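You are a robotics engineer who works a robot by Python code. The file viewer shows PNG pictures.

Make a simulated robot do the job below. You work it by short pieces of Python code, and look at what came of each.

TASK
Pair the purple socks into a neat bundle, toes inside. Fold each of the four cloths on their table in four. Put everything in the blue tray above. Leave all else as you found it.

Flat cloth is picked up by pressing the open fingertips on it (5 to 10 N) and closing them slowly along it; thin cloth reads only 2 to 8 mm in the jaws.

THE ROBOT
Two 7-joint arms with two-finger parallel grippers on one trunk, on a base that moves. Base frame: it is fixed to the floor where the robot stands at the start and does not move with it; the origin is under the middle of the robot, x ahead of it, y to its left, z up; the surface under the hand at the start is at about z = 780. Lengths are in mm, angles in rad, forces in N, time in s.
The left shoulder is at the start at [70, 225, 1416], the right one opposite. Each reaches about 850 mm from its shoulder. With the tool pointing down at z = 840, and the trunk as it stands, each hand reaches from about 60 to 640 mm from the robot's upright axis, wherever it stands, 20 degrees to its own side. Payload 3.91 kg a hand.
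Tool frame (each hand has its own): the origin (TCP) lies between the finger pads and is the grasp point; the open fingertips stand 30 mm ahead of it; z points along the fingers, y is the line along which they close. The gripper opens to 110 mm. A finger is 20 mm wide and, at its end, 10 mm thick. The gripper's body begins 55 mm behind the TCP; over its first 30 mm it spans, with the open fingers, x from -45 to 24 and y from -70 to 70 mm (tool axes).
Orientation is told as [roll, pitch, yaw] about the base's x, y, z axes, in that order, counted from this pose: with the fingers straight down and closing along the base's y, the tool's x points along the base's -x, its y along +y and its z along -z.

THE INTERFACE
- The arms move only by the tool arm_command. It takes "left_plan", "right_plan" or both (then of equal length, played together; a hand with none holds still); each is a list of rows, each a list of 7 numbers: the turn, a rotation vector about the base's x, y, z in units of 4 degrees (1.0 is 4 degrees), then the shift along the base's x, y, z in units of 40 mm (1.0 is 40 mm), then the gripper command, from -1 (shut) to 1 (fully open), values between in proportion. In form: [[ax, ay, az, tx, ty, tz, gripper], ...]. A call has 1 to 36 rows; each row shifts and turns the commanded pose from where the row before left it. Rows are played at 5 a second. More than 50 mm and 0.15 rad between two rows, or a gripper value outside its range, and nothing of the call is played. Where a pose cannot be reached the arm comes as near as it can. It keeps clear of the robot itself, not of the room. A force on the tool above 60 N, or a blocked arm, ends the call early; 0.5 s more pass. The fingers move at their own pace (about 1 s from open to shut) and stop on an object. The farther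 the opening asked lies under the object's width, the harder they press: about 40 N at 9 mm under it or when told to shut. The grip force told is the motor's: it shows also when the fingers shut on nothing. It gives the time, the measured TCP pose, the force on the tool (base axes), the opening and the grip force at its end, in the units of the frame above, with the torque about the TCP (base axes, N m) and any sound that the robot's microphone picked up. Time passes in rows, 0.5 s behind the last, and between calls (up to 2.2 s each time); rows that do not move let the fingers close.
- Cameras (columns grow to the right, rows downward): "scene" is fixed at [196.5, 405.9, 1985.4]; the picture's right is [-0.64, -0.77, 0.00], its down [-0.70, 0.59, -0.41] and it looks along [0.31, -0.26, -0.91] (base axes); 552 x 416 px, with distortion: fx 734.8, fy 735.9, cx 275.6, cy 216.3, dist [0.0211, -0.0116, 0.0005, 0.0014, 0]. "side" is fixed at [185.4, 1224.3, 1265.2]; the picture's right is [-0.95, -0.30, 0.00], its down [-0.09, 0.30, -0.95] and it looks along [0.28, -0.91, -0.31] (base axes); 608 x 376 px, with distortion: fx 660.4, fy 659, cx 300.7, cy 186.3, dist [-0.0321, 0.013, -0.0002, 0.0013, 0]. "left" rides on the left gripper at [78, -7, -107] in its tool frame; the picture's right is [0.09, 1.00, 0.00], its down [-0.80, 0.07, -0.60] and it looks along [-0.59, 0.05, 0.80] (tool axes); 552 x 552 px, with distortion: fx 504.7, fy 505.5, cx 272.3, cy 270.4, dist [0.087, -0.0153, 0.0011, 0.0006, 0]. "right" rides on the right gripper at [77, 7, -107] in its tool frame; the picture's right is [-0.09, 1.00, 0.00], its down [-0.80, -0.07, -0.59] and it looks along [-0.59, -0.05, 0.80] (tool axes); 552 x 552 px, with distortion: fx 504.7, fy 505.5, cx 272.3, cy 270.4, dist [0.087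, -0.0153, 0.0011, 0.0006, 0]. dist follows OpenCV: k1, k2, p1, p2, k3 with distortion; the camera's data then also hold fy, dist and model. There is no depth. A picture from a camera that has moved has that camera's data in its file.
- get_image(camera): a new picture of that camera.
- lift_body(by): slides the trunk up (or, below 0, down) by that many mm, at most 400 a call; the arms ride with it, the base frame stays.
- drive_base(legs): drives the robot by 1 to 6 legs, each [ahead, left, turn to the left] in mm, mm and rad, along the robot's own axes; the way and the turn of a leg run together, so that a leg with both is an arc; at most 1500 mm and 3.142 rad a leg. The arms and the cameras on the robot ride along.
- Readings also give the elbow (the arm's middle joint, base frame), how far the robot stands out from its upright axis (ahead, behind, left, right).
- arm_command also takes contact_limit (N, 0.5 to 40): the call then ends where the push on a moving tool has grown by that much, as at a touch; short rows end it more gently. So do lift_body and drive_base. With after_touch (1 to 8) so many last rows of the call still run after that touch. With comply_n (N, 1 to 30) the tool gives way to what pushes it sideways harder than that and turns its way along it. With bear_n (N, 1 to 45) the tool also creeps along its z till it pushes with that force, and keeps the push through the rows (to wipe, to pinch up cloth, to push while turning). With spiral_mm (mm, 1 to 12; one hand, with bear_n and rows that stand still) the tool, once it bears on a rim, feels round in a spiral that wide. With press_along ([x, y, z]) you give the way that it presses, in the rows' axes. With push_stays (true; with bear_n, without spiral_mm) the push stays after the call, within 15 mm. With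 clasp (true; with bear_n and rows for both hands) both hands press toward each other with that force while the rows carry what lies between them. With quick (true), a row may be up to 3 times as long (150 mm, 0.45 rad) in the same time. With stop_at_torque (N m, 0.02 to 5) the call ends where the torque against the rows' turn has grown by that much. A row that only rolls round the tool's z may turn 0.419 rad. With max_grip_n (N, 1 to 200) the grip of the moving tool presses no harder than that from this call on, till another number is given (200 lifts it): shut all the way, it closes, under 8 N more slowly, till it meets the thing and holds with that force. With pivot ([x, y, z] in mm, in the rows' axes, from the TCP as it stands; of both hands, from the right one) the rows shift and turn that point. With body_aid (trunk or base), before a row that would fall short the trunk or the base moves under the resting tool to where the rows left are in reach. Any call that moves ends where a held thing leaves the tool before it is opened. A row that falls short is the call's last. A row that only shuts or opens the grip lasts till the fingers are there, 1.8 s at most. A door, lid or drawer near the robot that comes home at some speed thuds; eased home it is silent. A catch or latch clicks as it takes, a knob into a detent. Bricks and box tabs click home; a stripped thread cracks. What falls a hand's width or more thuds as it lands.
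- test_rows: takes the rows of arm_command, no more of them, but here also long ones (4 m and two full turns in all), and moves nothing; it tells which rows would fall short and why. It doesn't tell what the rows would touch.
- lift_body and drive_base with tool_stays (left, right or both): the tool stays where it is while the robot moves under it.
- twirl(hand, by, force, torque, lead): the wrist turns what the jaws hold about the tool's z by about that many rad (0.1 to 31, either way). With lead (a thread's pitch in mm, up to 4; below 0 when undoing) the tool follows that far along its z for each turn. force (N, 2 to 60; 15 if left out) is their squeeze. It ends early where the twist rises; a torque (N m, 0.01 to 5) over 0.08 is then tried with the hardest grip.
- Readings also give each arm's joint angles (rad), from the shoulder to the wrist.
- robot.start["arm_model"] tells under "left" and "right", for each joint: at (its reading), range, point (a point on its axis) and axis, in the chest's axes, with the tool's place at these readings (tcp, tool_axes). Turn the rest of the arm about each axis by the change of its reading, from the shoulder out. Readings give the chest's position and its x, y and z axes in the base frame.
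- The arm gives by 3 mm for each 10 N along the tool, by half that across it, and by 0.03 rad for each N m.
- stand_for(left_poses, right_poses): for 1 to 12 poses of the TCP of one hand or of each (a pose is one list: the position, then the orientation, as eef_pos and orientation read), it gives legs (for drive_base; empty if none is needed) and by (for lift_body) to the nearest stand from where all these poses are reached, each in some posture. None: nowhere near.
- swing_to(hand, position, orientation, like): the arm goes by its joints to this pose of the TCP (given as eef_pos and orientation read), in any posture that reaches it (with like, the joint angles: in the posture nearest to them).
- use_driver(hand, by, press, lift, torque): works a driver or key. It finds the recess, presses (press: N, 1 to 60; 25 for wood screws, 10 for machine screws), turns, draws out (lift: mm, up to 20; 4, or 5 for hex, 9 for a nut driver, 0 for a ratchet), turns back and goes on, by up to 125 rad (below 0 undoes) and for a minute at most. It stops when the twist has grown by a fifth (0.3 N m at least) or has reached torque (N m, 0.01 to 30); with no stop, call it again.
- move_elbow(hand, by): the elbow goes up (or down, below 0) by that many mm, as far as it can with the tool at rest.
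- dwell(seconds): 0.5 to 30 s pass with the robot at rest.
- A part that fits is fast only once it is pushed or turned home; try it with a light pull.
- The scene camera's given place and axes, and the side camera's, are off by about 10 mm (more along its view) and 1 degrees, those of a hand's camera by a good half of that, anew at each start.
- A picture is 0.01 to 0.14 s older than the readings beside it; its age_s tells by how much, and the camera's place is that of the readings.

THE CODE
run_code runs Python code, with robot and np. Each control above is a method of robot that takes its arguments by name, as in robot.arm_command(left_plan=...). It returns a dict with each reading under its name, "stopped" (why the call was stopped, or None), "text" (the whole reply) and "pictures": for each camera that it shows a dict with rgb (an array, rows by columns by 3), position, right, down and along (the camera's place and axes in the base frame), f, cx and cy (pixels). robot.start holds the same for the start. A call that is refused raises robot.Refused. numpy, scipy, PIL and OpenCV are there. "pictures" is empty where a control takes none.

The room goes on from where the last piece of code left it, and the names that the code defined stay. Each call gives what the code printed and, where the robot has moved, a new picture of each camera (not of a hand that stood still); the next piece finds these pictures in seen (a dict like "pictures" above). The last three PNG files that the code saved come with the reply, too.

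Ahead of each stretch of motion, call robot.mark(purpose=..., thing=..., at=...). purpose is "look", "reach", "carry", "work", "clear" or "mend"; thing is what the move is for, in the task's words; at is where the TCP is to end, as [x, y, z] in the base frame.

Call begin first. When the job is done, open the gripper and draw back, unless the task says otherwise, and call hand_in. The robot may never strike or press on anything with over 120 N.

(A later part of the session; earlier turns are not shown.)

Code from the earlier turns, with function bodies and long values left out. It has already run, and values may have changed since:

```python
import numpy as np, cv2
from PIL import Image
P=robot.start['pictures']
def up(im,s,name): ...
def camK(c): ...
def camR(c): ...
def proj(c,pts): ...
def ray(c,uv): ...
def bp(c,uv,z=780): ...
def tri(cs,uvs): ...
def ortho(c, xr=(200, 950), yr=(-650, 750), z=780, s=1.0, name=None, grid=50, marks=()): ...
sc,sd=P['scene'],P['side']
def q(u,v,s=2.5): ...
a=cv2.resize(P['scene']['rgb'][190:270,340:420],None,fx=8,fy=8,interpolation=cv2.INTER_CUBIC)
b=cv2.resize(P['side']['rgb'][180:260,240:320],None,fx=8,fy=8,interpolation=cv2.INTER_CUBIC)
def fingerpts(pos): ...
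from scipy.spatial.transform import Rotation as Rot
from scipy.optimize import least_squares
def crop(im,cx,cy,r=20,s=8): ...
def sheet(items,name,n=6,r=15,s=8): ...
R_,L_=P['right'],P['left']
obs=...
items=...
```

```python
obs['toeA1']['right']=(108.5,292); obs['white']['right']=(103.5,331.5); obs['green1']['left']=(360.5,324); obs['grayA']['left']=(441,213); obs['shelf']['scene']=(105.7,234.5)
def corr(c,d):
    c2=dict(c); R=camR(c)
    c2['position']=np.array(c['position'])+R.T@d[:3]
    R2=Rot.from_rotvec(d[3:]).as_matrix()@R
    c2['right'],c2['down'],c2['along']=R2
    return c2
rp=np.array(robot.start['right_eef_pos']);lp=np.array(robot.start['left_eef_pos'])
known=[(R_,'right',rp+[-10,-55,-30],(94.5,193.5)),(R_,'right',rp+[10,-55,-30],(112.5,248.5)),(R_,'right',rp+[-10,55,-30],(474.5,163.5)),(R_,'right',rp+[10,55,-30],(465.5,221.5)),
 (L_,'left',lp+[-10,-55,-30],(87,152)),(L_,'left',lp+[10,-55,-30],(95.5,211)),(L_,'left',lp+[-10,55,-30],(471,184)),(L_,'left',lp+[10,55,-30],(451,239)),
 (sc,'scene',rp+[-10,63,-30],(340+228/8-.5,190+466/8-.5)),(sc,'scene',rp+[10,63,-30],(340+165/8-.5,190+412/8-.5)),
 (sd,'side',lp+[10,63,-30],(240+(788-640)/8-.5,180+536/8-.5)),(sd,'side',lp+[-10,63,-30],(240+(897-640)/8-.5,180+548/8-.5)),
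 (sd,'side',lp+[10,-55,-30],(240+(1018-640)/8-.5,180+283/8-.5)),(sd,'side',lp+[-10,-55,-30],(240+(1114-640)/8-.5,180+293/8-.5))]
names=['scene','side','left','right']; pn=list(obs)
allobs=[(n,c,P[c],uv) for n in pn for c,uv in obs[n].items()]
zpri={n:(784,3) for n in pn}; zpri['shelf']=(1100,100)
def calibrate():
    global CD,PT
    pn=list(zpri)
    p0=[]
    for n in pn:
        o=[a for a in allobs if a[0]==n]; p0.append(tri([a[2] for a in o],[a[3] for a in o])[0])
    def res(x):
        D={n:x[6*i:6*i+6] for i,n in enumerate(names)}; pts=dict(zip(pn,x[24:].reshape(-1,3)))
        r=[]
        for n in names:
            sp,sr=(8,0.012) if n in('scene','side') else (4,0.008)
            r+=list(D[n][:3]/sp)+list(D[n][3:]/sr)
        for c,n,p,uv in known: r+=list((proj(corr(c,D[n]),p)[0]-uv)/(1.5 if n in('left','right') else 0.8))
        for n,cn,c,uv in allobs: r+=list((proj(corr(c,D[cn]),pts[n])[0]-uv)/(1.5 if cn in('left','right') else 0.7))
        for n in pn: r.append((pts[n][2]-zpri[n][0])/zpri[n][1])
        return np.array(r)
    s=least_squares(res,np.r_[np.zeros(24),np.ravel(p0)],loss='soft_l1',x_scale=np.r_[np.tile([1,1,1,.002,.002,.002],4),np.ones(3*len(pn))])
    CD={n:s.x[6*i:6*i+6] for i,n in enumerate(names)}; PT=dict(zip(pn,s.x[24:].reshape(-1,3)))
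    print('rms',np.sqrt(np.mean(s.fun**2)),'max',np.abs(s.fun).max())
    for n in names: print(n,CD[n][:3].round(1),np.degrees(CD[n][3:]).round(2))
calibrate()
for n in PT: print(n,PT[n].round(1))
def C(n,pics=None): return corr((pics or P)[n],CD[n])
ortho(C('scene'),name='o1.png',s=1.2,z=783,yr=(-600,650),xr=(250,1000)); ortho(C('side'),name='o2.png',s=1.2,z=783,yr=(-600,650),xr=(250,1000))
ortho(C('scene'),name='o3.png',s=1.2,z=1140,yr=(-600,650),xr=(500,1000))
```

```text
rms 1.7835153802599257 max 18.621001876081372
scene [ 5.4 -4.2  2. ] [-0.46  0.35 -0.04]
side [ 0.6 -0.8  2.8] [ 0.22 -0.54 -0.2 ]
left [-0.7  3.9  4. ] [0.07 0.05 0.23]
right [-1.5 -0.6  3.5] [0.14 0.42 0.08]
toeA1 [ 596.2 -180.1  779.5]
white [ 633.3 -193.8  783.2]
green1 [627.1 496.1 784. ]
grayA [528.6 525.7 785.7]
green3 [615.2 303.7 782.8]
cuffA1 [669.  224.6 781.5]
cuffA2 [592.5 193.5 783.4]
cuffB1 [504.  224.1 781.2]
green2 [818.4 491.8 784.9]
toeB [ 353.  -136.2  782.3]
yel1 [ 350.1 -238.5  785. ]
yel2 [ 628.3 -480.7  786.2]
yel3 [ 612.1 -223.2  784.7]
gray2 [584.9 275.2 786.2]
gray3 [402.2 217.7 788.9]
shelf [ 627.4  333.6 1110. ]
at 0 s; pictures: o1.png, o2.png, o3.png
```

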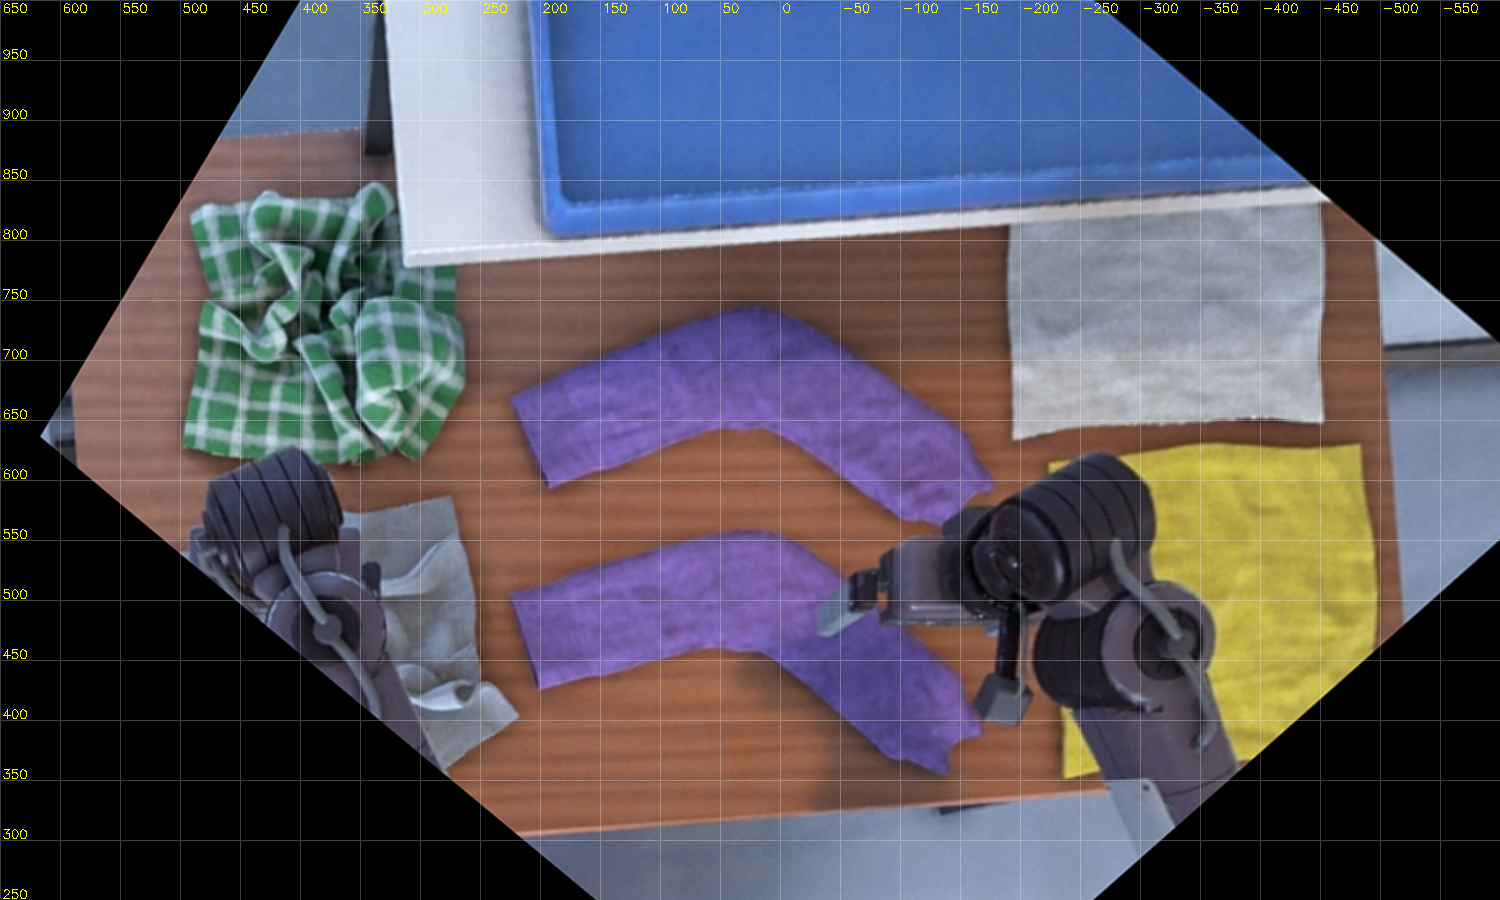

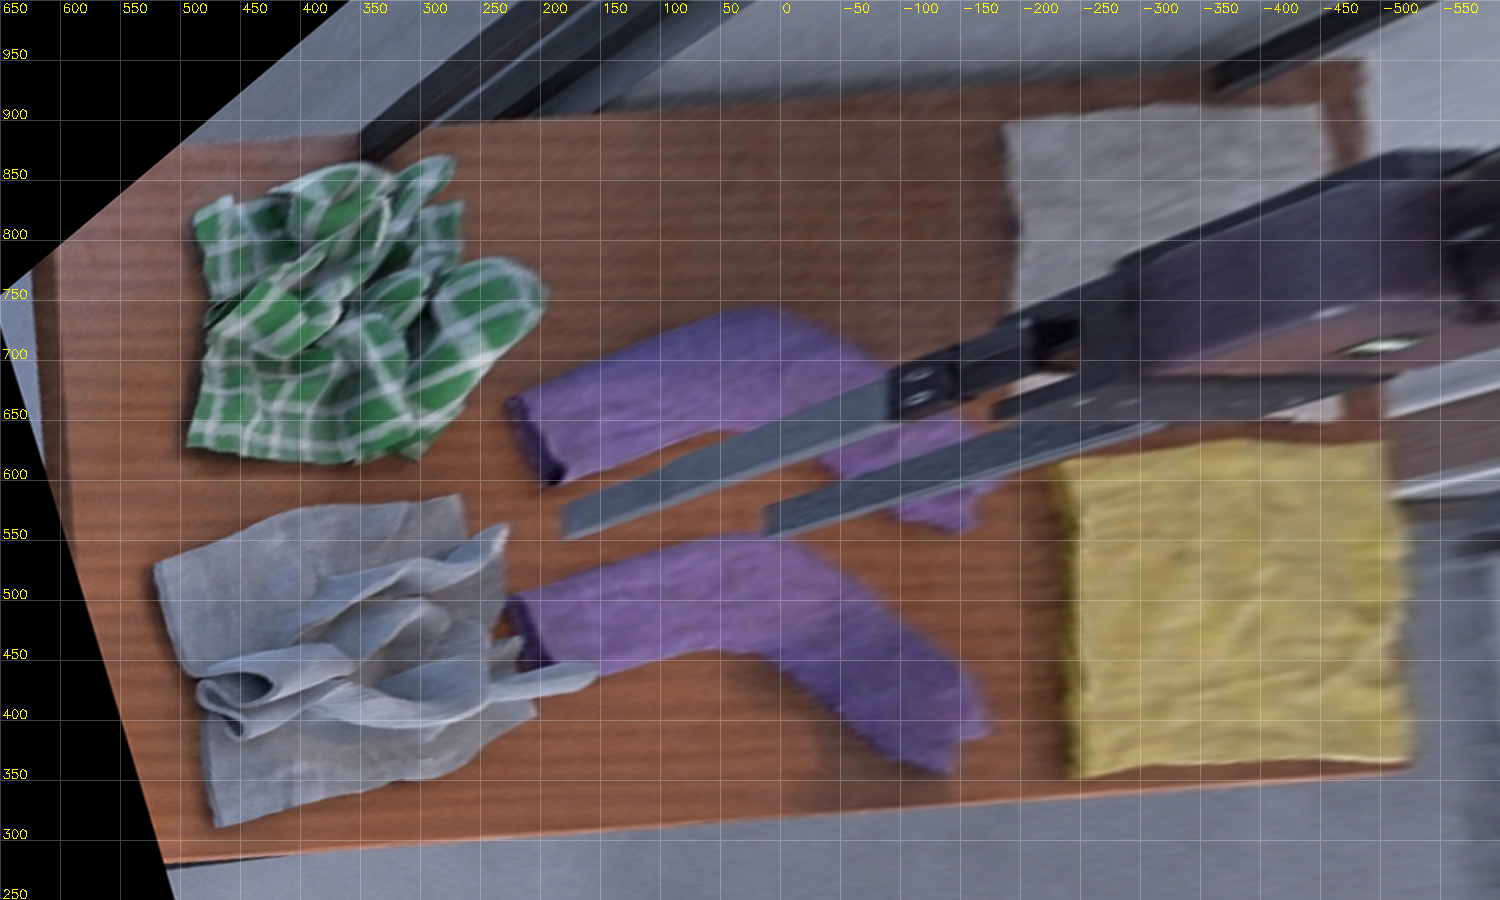

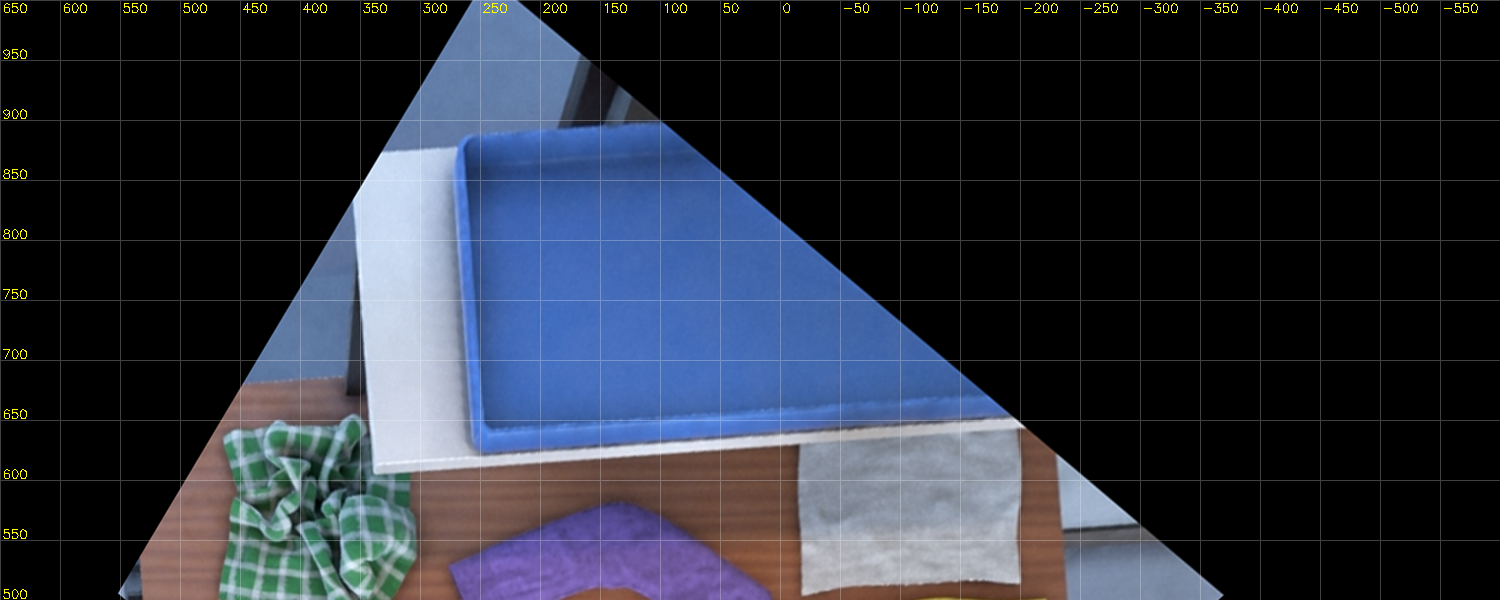

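```python
from scipy.interpolate import PchipInterpolator
R0=np.diag([-1.,1,-1])
ST=dict(robot.start)
def upd(r):
    for k,v in r.items():
        if k!='pictures': ST[k]=v
    return r
def Rof(o): return Rot.from_euler('xyz',o).as_matrix()@R0
def Rty(tx,ty,yaw): # degrees: tilt about base x,y after yaw
    return Rot.from_rotvec(np.radians([tx,ty,0])).as_matrix()@Rot.from_euler('z',yaw,degrees=True).as_matrix()@R0
def tyof(R):
    z=R[:,2]; ax=np.cross([0,0,-1.],z); n=np.linalg.norm(ax); a=np.arctan2(n,-z[2]); t=ax/n*a if n>1e-9 else np.zeros(3)
    M=Rot.from_rotvec(-t).as_matrix()@R@R0
    return np.degrees([t[0],t[1],np.arctan2(M[1,0],M[0,0])])
def eul(R): return Rot.from_matrix(R@R0).as_euler('xyz')
GR={'left':110.,'right':110.}
def cur(h): return np.r_[ST[h+'_eef_pos'],tyof(Rof(ST[h+'_orientation'])),GR[h]]
AM=robot.start['arm_model']
def fk(h,qv,chest=None):
    m=AM[h]; T=np.eye(4); pts=[]
    for i in range(7):
        p=np.array(m['point'][i]); a=np.array(m['axis'][i]); a=a/np.linalg.norm(a)
        pts.append(T[:3,:3]@p+T[:3,3])
        R=Rot.from_rotvec(a*(qv[i]-m['at'][i])).as_matrix(); Ti=np.eye(4); Ti[:3,:3]=R; Ti[:3,3]=p-R@p; T=T@Ti
    cp=np.array(ST['chest position'] if chest is None else chest); ca=np.array(ST['chest axes']).T
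    return cp+ca@(T[:3,:3]@np.array(m['tcp'])+T[:3,3]), ca@T[:3,:3]@np.array(m['tool_axes']).T, np.array(pts)@ca.T+cp
def ik(h,p,R,q0=None,chest=None):
    q0=np.array(ST[h+'_joint angles'] if q0 is None else q0); rg=np.array(AM[h]['range']); lo,hi=rg[:,0]+.03,rg[:,1]-.03
    def f(qv):
        a,b,_=fk(h,qv,chest); return np.r_[a-p,200*Rot.from_matrix(b@R.T).as_rotvec(),1.0*(qv-q0)]
    s=least_squares(f,np.clip(q0,lo+1e-3,hi-1e-3),bounds=(lo,hi),max_nfev=60)
    return s.x,np.linalg.norm(s.fun[:6])
TA=np.radians(4.2); U=np.array([np.cos(TA),np.sin(TA),0]); V=np.array([-np.sin(TA),np.cos(TA),0])
SH=np.array([627.4,333.6,0])
def shelfdist(p):
    d=np.atleast_2d(p)-SH; u=d@U; v=d@V; z=d[:,2]
    def box(u0,u1,v0,v1,z0,z1):
        return np.sqrt(np.maximum(0,np.maximum(u0-u,u-u1))**2+np.maximum(0,np.maximum(v0-v,v-v1))**2+np.maximum(0,np.maximum(z0-z,z-z1))**2)
    return np.minimum.reduce([box(0,280,-800,0,1092,1110),box(25,280,-40,-5,1070,1092),box(25,280,-760,-690,1070,1092),box(5,270,-760,-70,1110,1118),box(5,20,-760,-70,1110,1143)])
def armclear(h,p,R,qv,chest=None):
    _,_,pts=fk(h,qv,chest); w=p-190*R[:,2]; e=pts[3]
    s=[(w+(e-w)*t,45) for t in np.linspace(0,1,12)]+[(p+R@np.array([0,0,-z]),42) for z in (110,150)]+[(p+R@np.array([-10,y,-70]),35) for y in(-45,45)]+[(p+R@np.array([85,0,-115]),28)]
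    return min(shelfdist(a)[0]-r for a,r in s)
def path(h,keys,start=None):
    # keys: (rows since last key, x,y,z,tx,ty,yaw,gap)
    s=cur(h) if start is None else np.array(start,float)
    t=np.r_[0,np.cumsum([k[0] for k in keys])]; Y=np.array([s]+[np.array(k[1:],float) for k in keys])
    return PchipInterpolator(t,Y,axis=0)(np.arange(t[-1]+1))
def rows(Y):
    out=[]
    for a,b in zip(Y[:-1],Y[1:]):
        w=Rot.from_matrix(Rty(*b[3:6])@Rty(*a[3:6]).T).as_rotvec(); d=b[:3]-a[:3]
        assert np.linalg.norm(w)<0.149 and np.linalg.norm(d)<49.5,(np.linalg.norm(w),np.linalg.norm(d),len(out))
        out.append([float(x) for x in np.r_[np.degrees(w)/4,d/40,np.clip(b[6]/55-1,-1,1)]])
    return out
def check(h,Y,chest=None,step=2):
    qv=None; o=[]
    for y in list(Y[::step])+[Y[-1]]:
        R=Rty(*y[3:6]); qv,e=ik(h,y[:3],R,qv,chest); o.append((e,armclear(h,y[:3],R,qv,chest)))
    o=np.array(o); print(h,'ik err max %.1f'%o[:,0].max(),'shelf clearance',o[:,1].round().astype(int).tolist(),'q',qv.round(2))
def show(r=None):
    for h in('left','right'):
        print(h,cur(h)[:6].round(1),'gap',ST[h+'_finger_gap'],'grip',ST[h+'_finger_force'],'F',ST[h+'_wrist_force'],'elbow',ST[h+'_elbow'])
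    print('t',ST['time'],'stopped',ST['stopped'],'base',ST['robot x, y, heading'],'chest',ST['chest position'])
PIC=dict(P)
def play(L=None,R=None,verbose=False,**kw):
    a={}
    if L is not None: a['left_plan']=rows(L)
    if R is not None: a['right_plan']=rows(R)
    r=upd(robot.arm_command(**a,**kw))
    if L is not None: GR['left']=L[-1][6]
    if R is not None: GR['right']=R[-1][6]
    PIC.update(r['pictures'])
    if verbose or r['stopped']: print(r['text'])
    return r
def snap(*ns):
    for n in ns:
        r=robot.get_image(camera=n); PIC.update(r['pictures'])
def CC(n): return corr(PIC[n],CD[n])
# sock masks
raw=ortho(C('scene'),xr=(300,800),yr=(-250,300),z=784,s=1,grid=0).astype(int)
m=((raw[...,2]>raw[...,1]+35)&(raw[...,0]>raw[...,1]+5)&(raw[...,2]>raw[...,0]+10)).astype(np.uint8)
n,lab,stt,cen=cv2.connectedComponentsWithStats(cv2.morphologyEx(m,cv2.MORPH_OPEN,np.ones((3,3))))
for i in range(1,n):
    if stt[i,4]>2000:
        c=max(cv2.findContours((lab==i).astype(np.uint8),cv2.RETR_EXTERNAL,cv2.CHAIN_APPROX_NONE)[0],key=len)
        print(stt[i,4],[(800-int(p[0][1]),300-int(p[0][0])) for p in cv2.approxPolyDP(c,4,True)])
for dx in (80,110,140):
    ch=np.array(ST['chest position'])+[dx,0,0]
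    for h,p,o in [('left',[640,178,812],(0,0,18)),('right',[600,-130,812],(0,0,-32)),('right',[770,-100,1150],(0,0,0)),('right',[720,-100,1340],(0,-25,0)),('right',[350,-130,812],(0,0,-32))]:
        R=Rty(*o); qv,e=ik(h,np.array(p),R,chest=ch); print(dx,h,p,round(e,1),qv.round(2),round(armclear(h,np.array(p),R,qv,ch)),fk(h,qv,ch)[2][3].round())
print('other table legs',bp(C('side'),[q(1329,703),q(1285,519)],0).round())
print('base front',bp(C('scene'),[q(1185,955),q(1040,985),q(1300,990)],300).round())
print('tray rim',bp(C('side'),[q(513,125),q(169,115),q(733,54),q(500,49)],1143).round())
```

```text
35662 [(668, 224), (595, 193), (644, 52), (642, 7), (567, -105), (563, -136), (588, -159), (595, -176), (643, -147), (711, -50), (740, 6), (742, 33), (732, 71)]
34334 [(503, 224), (427, 201), (460, 73), (459, 25), (429, -24), (369, -91), (356, -135), (378, -141), (389, -166), (434, -148), (477, -100), (479, -84), (494, -80), (471, -48), (468, -33), (492, -30), (516, -55), (553, 3), (556, 37), (550, 71)]
80 left [640, 178, 812] 0.0 [ 0.56 -0.12  0.03  0.57  0.26 -1.11  0.11] 34 [ 326.  190. 1174.]
80 right [600, -130, 812] 0.0 [ 0.37 -0.09 -0.18  0.85  0.06 -1.22  0.7 ] 64 [ 275. -194. 1144.]
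80 right [770, -100, 1150] 0.0 [ 1.08 -0.17 -0.08  0.67 -0.08 -1.75  0.27] 67 [ 420. -172. 1294.]
80 right [720, -100, 1340] 5.2 [ 0.93 -0.12 -0.22  1.49 -0.   -1.98  0.25] 227 [ 399. -184. 1253.]
80 right [350, -130, 812] 0.0 [-0.44  0.1  -0.38  1.69  0.21 -1.24  0.74] 278 [  39. -249. 1137.]
110 left [640, 178, 812] 0.0 [ 0.4  -0.13  0.    0.8   0.32 -1.19  0.07] 37 [ 314.  187. 1149.]
110 right [600, -130, 812] 0.0 [ 0.24 -0.07 -0.2   1.01  0.08 -1.26  0.7 ] 64 [ 270. -199. 1130.]
110 right [770, -100, 1150] 0.0 [ 0.92 -0.17 -0.1   0.93 -0.08 -1.87  0.27] 67 [ 428. -172. 1254.]
110 right [720, -100, 1340] 19.5 [ 0.83 -0.1  -0.25  1.65  0.   -1.98  0.27] 208 [ 413. -189. 1228.]
110 right [350, -130, 812] 0.0 [-0.52  0.14 -0.4   1.74  0.24 -1.2   0.75] 278 [  48. -258. 1148.]
140 left [640, 178, 812] 0.0 [ 0.27 -0.12 -0.03  0.98  0.34 -1.24  0.05] 38 [ 308.  187. 1134.]
140 right [600, -130, 812] 0.0 [ 0.13 -0.06 -0.22  1.15  0.09 -1.29  0.7 ] 64 [ 268. -203. 1121.]
140 right [770, -100, 1150] 0.0 [ 0.8  -0.17 -0.12  1.14 -0.07 -1.95  0.27] 67 [ 436. -172. 1225.]
140 right [720, -100, 1340] 31.8 [ 0.73 -0.08 -0.27  1.8   0.   -1.98  0.28] 192 [ 424. -194. 1207.]
140 right [350, -130, 812] 0.0 [-0.59  0.17 -0.43  1.78  0.27 -1.16  0.76] 278 [  59. -268. 1159.]
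other table legs [[  -27. -1490.     0.]
 [   40. -2424.     0.]]
base front [[ 186. -166.  300.]
 [ 251.  -45.  300.]
 [  99. -222.  300.]]
tray rim [[ 636.  248. 1143.]
 [ 888.  254. 1143.]
 [ 679. -359. 1143.]
 [ 930. -362. 1143.]]
at 0 s; pictures: none, as the robot has not moved
```

```python
ims=[robot.get_image(camera='side')['pictures']['side']['rgb'].astype(float) for i in range(4)]
sda=np.mean(ims,0).astype(np.uint8)
ims=[robot.get_image(camera='scene')['pictures']['scene']['rgb'].astype(float) for i in range(4)]
sca=np.mean(ims,0).astype(np.uint8)
up(sda[30:170,500:608],6,'a.png'); up(sda[170:290,180:420],6,'b.png')
c=C('scene'); c['rgb']=sca
ortho(c,xr=(320,780),yr=(-230,280),z=785,s=2.5,name='o1.png',grid=20)
```

```text
at 0 s; pictures: a.png, b.png, o1.png
```

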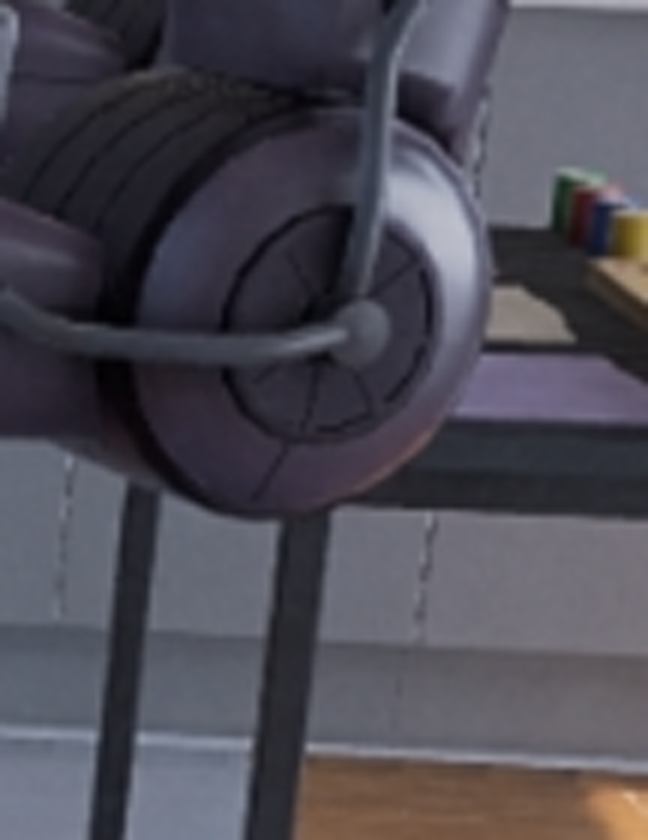

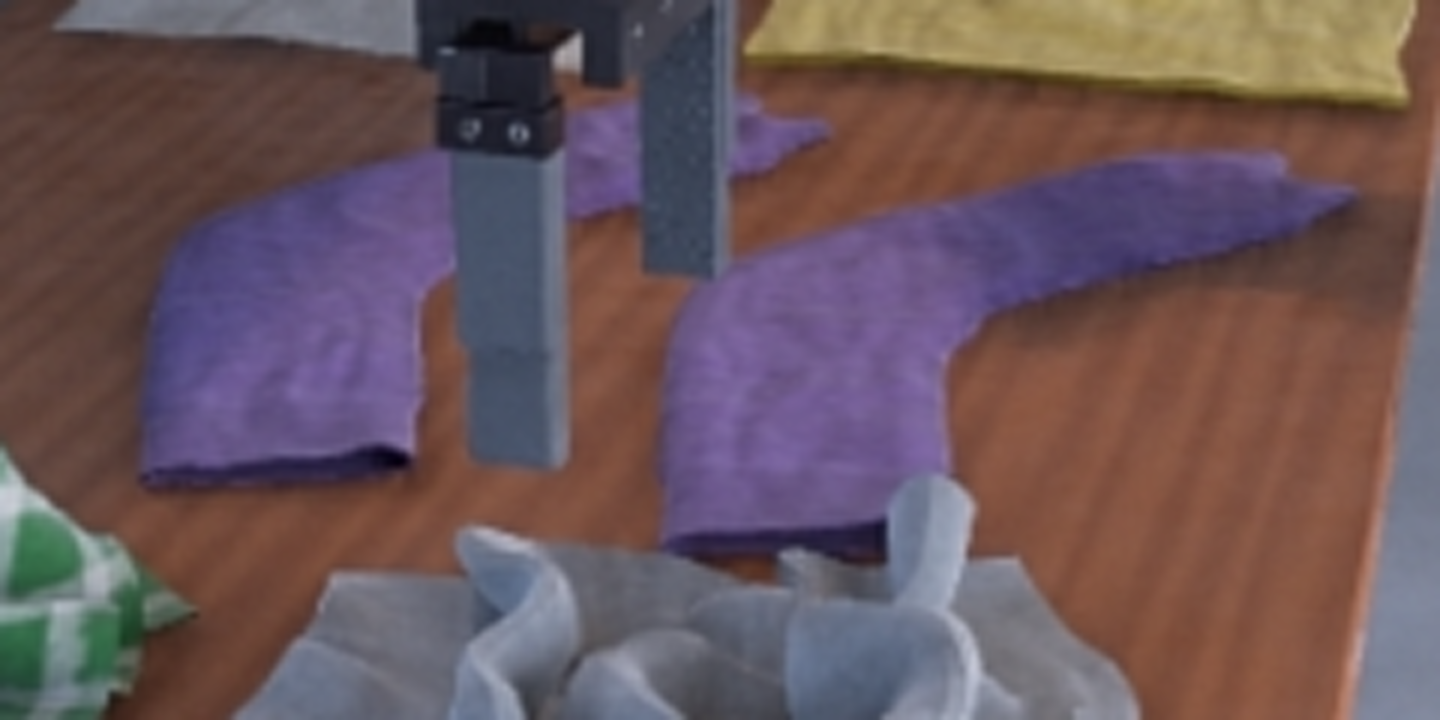

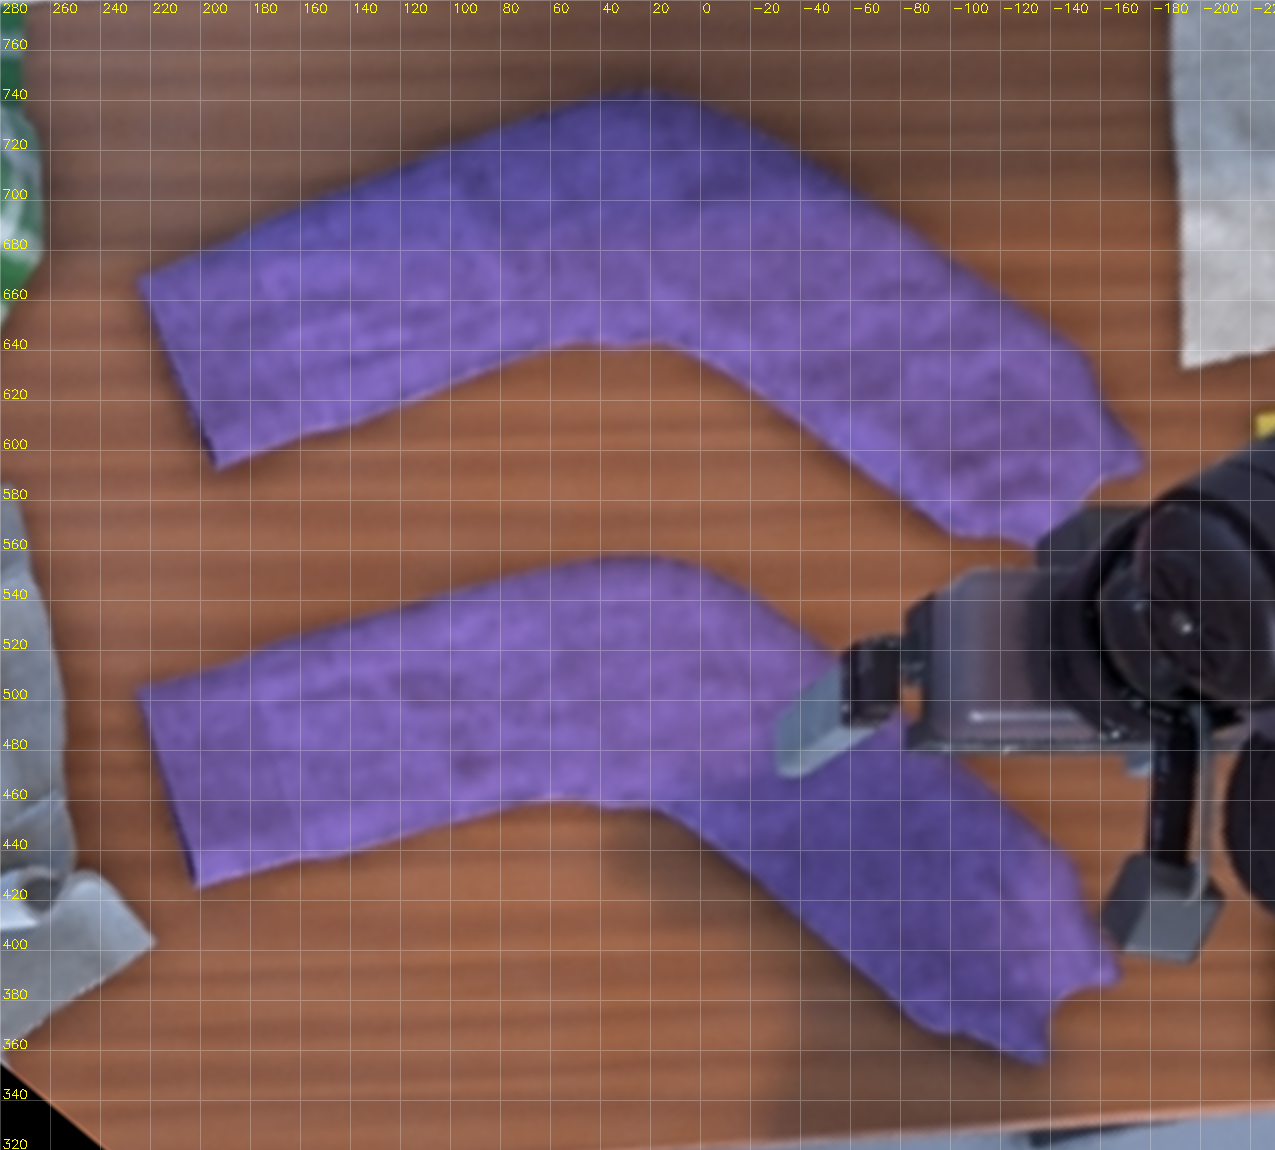

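```python
robot.mark(purpose='reach',thing='far purple sock',at=[646,168,830])
r=upd(robot.drive_base(legs=[[100,0,0]])); print(r['text'])
L=path('left',[(6,575,260,885,0,0,12,70),(6,646,168.5,836,0,0,21,50)])
R=path('right',[(6,560,-90,895,0,0,-18,70),(6,606,-121,836,0,0,-34,50)])
check('left',L,step=1);check('right',R,step=1)
print(robot.test_rows(left_plan=rows(L),right_plan=rows(R))['text'])
```

```text
time: 1.9
left_eef_pos: [557.3, 419.4, 952.1]
left_orientation: [-0.002, 0.002, 0.002]
left_wrist_force: [1.6, 0.2, -0.1]
left_ft_torque: [-0.1, 0.2, 0.28]
left_finger_gap: 110.0
left_finger_force: 0.1
left_joint angles: [0.15, 0.066, 0.485, 1.524, -0.087, -1.686, -0.401]
left_elbow: [233.0, 255.0, 1123.0]
right_eef_pos: [544.3, -35.8, 975.0]
right_orientation: [-0.002, 0.002, 0.002]
right_wrist_force: [-2.4, 1.2, 0.2]
right_ft_torque: [-0.21, -0.33, 0.13]
right_finger_gap: 110.0
right_finger_force: 0.0
right_joint angles: [0.106, -0.061, -0.454, 1.634, -0.049, -1.756, 0.504]
right_elbow: [221.0, -198.0, 1120.0]
trunk travel left (down, up): [-911.0, 29.0]
robot x, y, heading: [97.1, 0.3, -0.004]
stands out: [500.0, 260.0, 490.0, 280.0]
chest position: [106.9, 1.8, 1415.5]
chest axes: [[1.0, 0.0013, -0.0039], [-0.0014, 1.0, -0.0012], [0.0039, 0.0012, 1.0]]
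left ik err max 0.0 shelf clearance [66, 45, 27, 20, 18, 16, 15, 14, 12, 11, 11, 15, 15, 15] q [ 0.42 -0.11 -0.06  0.85  0.25 -1.26  0.22]
right ik err max 0.0 shelf clearance [68, 68, 67, 63, 60, 57, 53, 51, 48, 45, 43, 41, 41, 41] q [ 0.27 -0.09 -0.21  1.05  0.12 -1.32  0.7 ]
every row is in reach
at 2 s; pictures: scene, right, left, side
```

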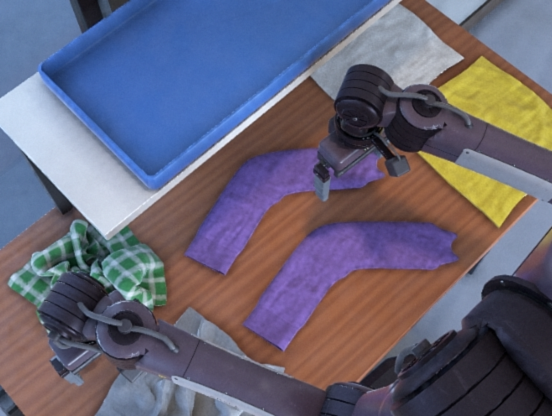

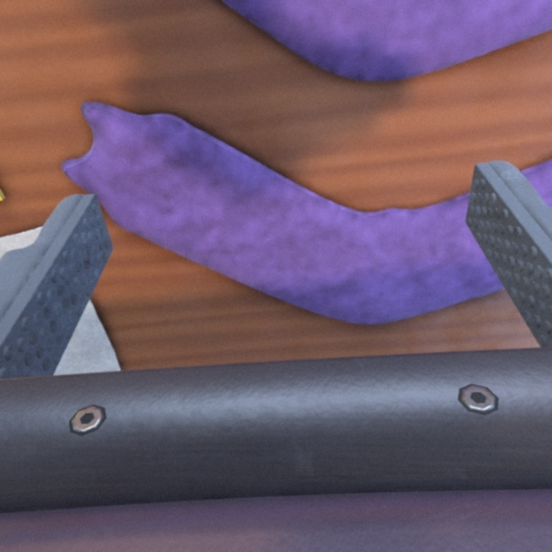

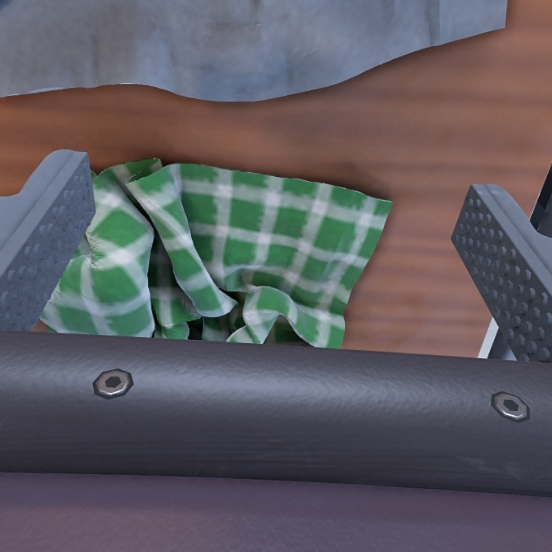

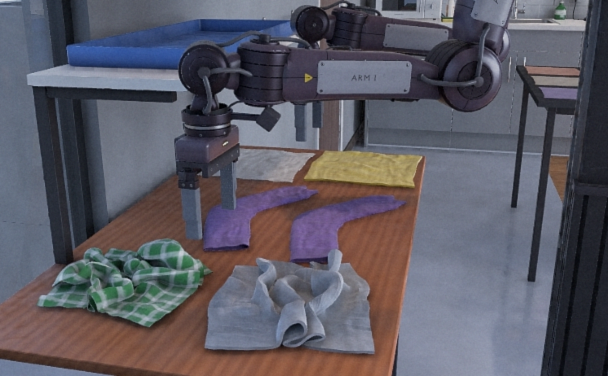

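```python
P1=dict(seen); PIC.update(seen)
new=[('toeA1','right',(61.5,166)),('green1','left',(392.5,201)),('grayA','left',(505.5,27.5)),('green3','left',(85,172))]
sheet([(P1[c]['rgb'],uv) for n,c,uv in new],'c.png',n=4,r=16,s=8)
for n,c,uv in new[:3]:
    print(n,tri([C(c),C(c,P1)],[obs[n][c],uv]))
for n,cn,c,uv in allobs:
    e=proj(corr(c,CD[cn]),PT[n])[0]-uv
    if np.abs(e).max()>1.5: print(n,cn,e.round(1))
for c,n,p,uv in known: print(n,(proj(corr(c,CD[n]),p)[0]-uv).round(1))
ortho(C('right',P1),xr=(450,800),yr=(-250,200),z=785,name='o1.png',s=2.5,grid=20)
```

```text
toeA1 (array([ 594.84378944, -178.5444948 ,  781.5107486 ]), [np.float64(0.4250957085359417), np.float64(0.42509570853597933)])
green1 (array([627.20225746, 496.33292083, 783.22286843]), [np.float64(0.2895952495080998), np.float64(0.2895952495080232)])
grayA (array([529.22058686, 525.79481764, 787.29199022]), [np.float64(0.32028090021030026), np.float64(0.32028090021004013)])
toeA1 side [-13.   -4.7]
grayA left [-0.1 -2.1]
right [-0.2 -0.4]
right [1.1 0.6]
right [ 0.2 -1.6]
right [-0.9  1.4]
left [ 0.1 -1.4]
left [0.5 1.9]
left [ 0.2 -0.9]
left [-1.   1.8]
scene [0.8 0.8]
scene [-0.2 -1.7]
side [-0.  -0.4]
side [ 0.9 -0.1]
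side [-0.9  0.3]
side [0.3 0.5]
at 2 s; pictures: c.png, o1.png
```

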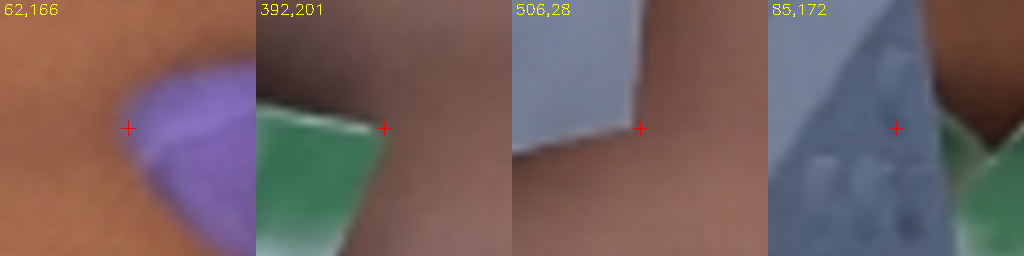

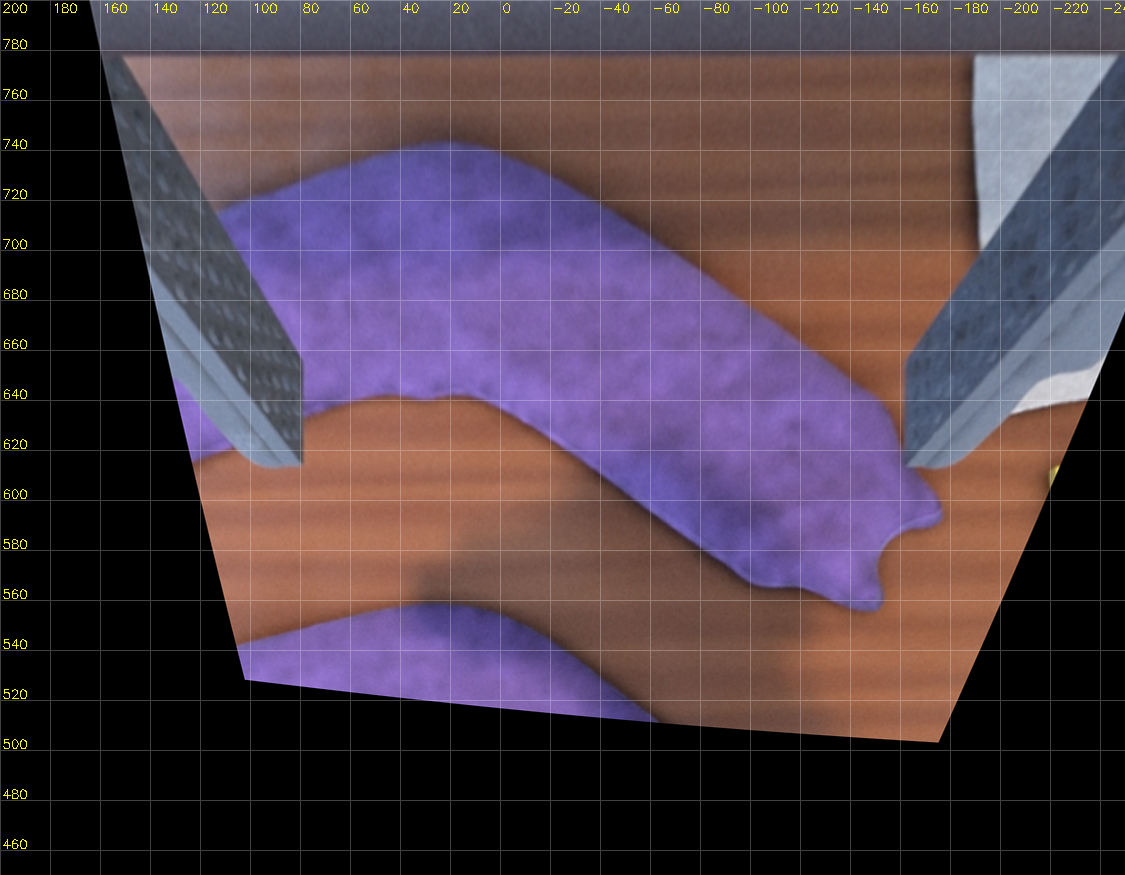

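```python
allobs=[a for a in allobs if not(a[0]=='toeA1' and a[1]=='side')]+[(n,c,P1[c],uv) for n,c,uv in new[:3]]
calibrate()
L=path('left',[(5,545,290,890,0,0,9,80),(4,580,195,842,0,0,18,56),(5,646,168.5,826,0,0,21,50)])
R=path('right',[(5,548,-70,905,0,0,-14,80),(4,572,-104,848,0,0,-28,56),(5,605,-116,826,0,0,-34,50)])
check('left',L,step=1);check('right',R,step=1)
robot.mark(purpose='reach',thing='far purple sock',at=[646,168,826])
play(L,R); show()
```

```text
rms 0.5742175845379734 max 2.587497845032374
scene [ 5.4 -5.1  1.8] [-0.38  0.35 -0.06]
side [-1.1 -2.5  2.7] [ 0.33 -0.64 -0.18]
left [-1.  4.  4.] [ 0.03 -0.06  0.27]
right [-1.7 -0.8  3.4] [0.24 0.34 0.14]
left ik err max 0.0 shelf clearance [66, 53, 41, 37, 38, 41, 43, 42, 40, 38, 35, 33, 31, 30, 23, 23] q [ 0.43 -0.11 -0.05  0.8   0.24 -1.23  0.23]
right ik err max 0.0 shelf clearance [68, 68, 68, 66, 64, 64, 62, 60, 59, 58, 56, 55, 54, 52, 49, 49] q [ 0.28 -0.1  -0.22  1.    0.12 -1.29  0.72]
left [6.445e+02 1.681e+02 8.274e+02 2.000e-01 1.000e-01 2.090e+01] gap 51.9 grip 0.0 F [1.1, -1.2, -1.3] elbow [307.0, 192.0, 1150.0]
right [ 6.029e+02 -1.167e+02  8.262e+02 -2.000e-01 -1.000e-01 -3.400e+01] gap 49.1 grip 0.1 F [0.2, 1.1, 1.7] elbow [266.0, -192.0, 1132.0]
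t 6.2 stopped None base [97.0, 0.3, -0.004] chest [106.7, 0.2, 1415.5]
at 6 s; pictures: scene, right, left, side
```

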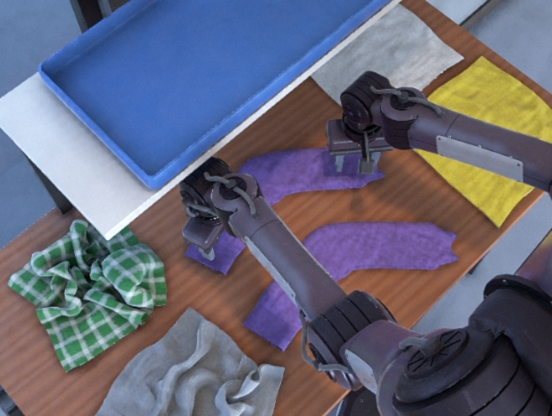

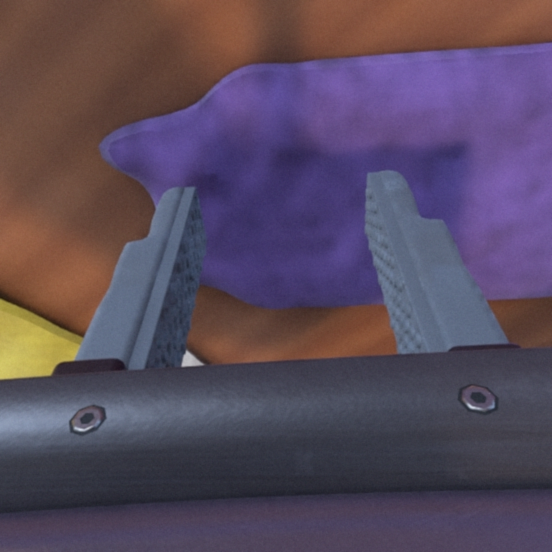

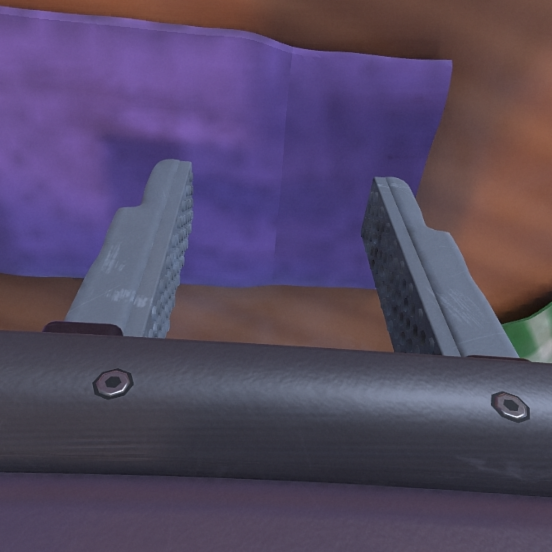

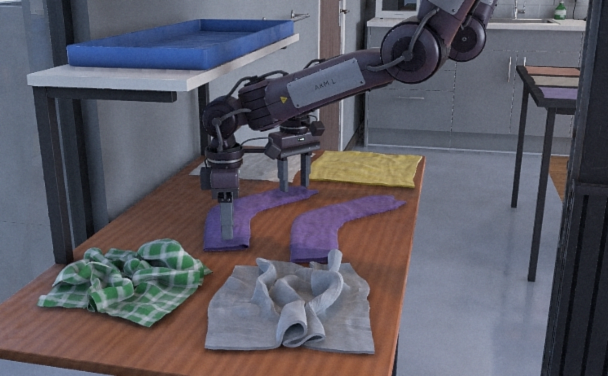

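```python
np.set_printoptions(suppress=True,precision=2,linewidth=160)
def hold(h,n): return np.array([cur(h)]*(n+1))
robot.mark(purpose='reach',thing='far purple sock',at=[645,168,813])
L=path('left',[(2,*cur('left')[:2],819,0,0,21,50),(4,*cur('left')[:2],819,0,0,21,50)])
R=path('right',[(2,*cur('right')[:2],819,0,0,-34,50),(4,*cur('right')[:2],819,0,0,-34,50)])
play(L,R,bear_n=7,verbose=True);
```

```text
time: 8.0
left_eef_pos: [645.2, 167.5, 812.6]
left_orientation: [-0.003, -0.005, 0.363]
left_wrist_force: [1.8, -1.1, 6.6]
left_mean force: [1.23, -0.8, 6.68]
left_ft_torque: [0.24, 0.23, 0.15]
left_finger_gap: 49.9
left_finger_force: 0.1
left_joint angles: [0.436, -0.112, -0.042, 0.757, 0.22, -1.183, 0.243]
left_elbow: [315.0, 191.0, 1154.0]
right_eef_pos: [603.0, -117.1, 815.2]
right_orientation: [0.003, 0.003, -0.592]
right_wrist_force: [-0.2, 0.5, 1.2]
right_mean force: [0.11, 0.25, 1.31]
right_ft_torque: [-0.09, 0.11, 0.14]
right_finger_gap: 49.1
right_finger_force: 0.1
right_joint angles: [0.272, -0.103, -0.206, 0.979, 0.122, -1.262, 0.702]
right_elbow: [271.0, -190.0, 1134.0]
left joints allow a turn about the tool's z of: [5.934, -0.698]
right joints allow a turn about the tool's z of: [0.349, -6.283]
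trunk travel left (down, up): [-911.0, 29.0]
robot x, y, heading: [97.0, 0.3, -0.004]
stands out: [590.0, 260.0, 290.0, 280.0]
chest position: [106.1, -0.1, 1415.5]
chest axes: [[1.0, 0.0013, -0.0033], [-0.0013, 1.0, 0.0001], [0.0033, -0.0001, 1.0]]
at 8 s; pictures: scene, right, left, side
```

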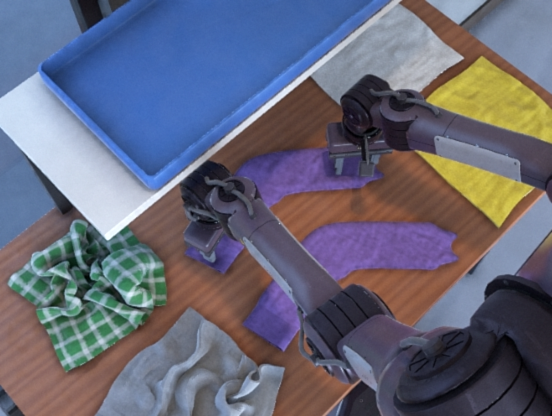

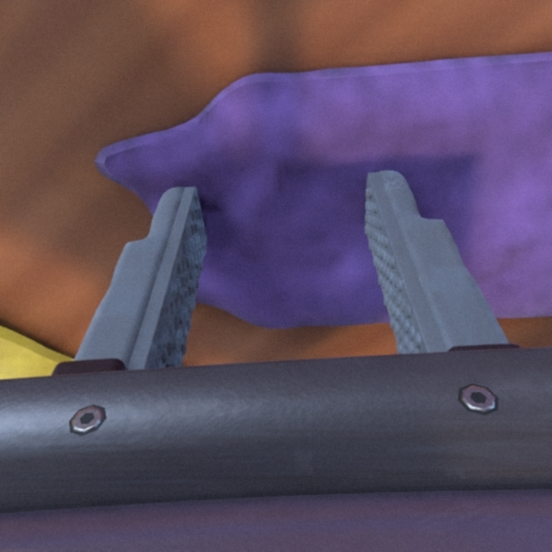

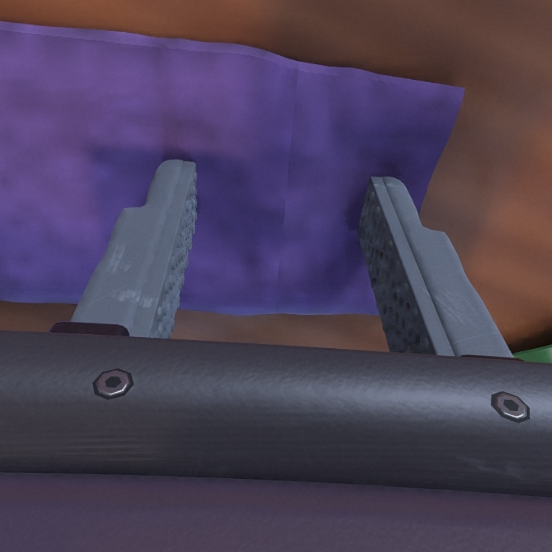

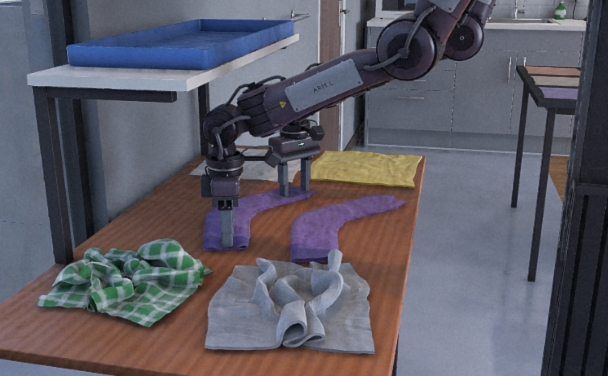

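```python
def pinchpath(h,inner,pre=3,dz=0,n=10,g1=0,shift=None,post=2):
    s=cur(h); g0=s[6]; inner=np.array(inner,float); inner/=np.linalg.norm(inner)
    if shift is None: shift=(g0-6)/2
    Y=[s.copy()]
    for i in range(pre+n+post):
        y=s.copy(); y[2]+=dz*min(1,(i+1)/max(1,pre-2))
        k=i+1-pre
        y[6]=g0+(g1-g0)*np.clip(k/n,0,1)
        y[:2]+=inner[:2]*shift*np.clip((k-1)/(n*(g0-6)/g0),0,1)
        Y.append(y)
    return np.array(Y)
L=pinchpath('left',[0.36,-0.93],pre=4); R=pinchpath('right',[0.56,0.83],pre=4,dz=-3)
play(L,R,bear_n=7,verbose=True);
```

```text
time: 16.4
left_eef_pos: [653.6, 148.1, 812.7]
left_orientation: [0.0, -0.004, 0.37]
left_wrist_force: [-1.4, 2.4, 5.7]
left_mean force: [-1.59, 2.55, 7.49]
left_ft_torque: [0.06, -0.1, -0.04]
left_finger_gap: 3.9
left_finger_force: 40.4
left_joint angles: [0.499, -0.138, -0.059, 0.656, 0.232, -1.15, 0.274]
left_elbow: [331.0, 183.1, 1165.0]
right_eef_pos: [616.4, -99.0, 812.2]
right_orientation: [0.007, 0.0, -0.597]
right_wrist_force: [-1.8, -0.2, 6.6]
right_mean force: [-1.56, -0.49, 6.48]
right_ft_torque: [-0.25, -0.04, 0.17]
right_finger_gap: 4.3
right_finger_force: 4.7
right_joint angles: [0.347, -0.136, -0.216, 0.86, 0.136, -1.218, 0.721]
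right_elbow: [291.0, -180.0, 1143.0]
left joints allow a turn about the tool's z of: [4.538, -0.698]
right joints allow a turn about the tool's z of: [0.0, -6.283]
trunk travel left (down, up): [-911.0, 29.0]
robot x, y, heading: [97.0, 0.3, -0.004]
stands out: [600.0, 260.0, 290.0, 290.0]
chest position: [105.1, 0.1, 1415.5]
chest axes: [[1.0, 0.0013, -0.0026], [-0.0013, 1.0, -0.0001], [0.0026, 0.0001, 1.0]]
at 16 s; pictures: scene, right, left, side
```

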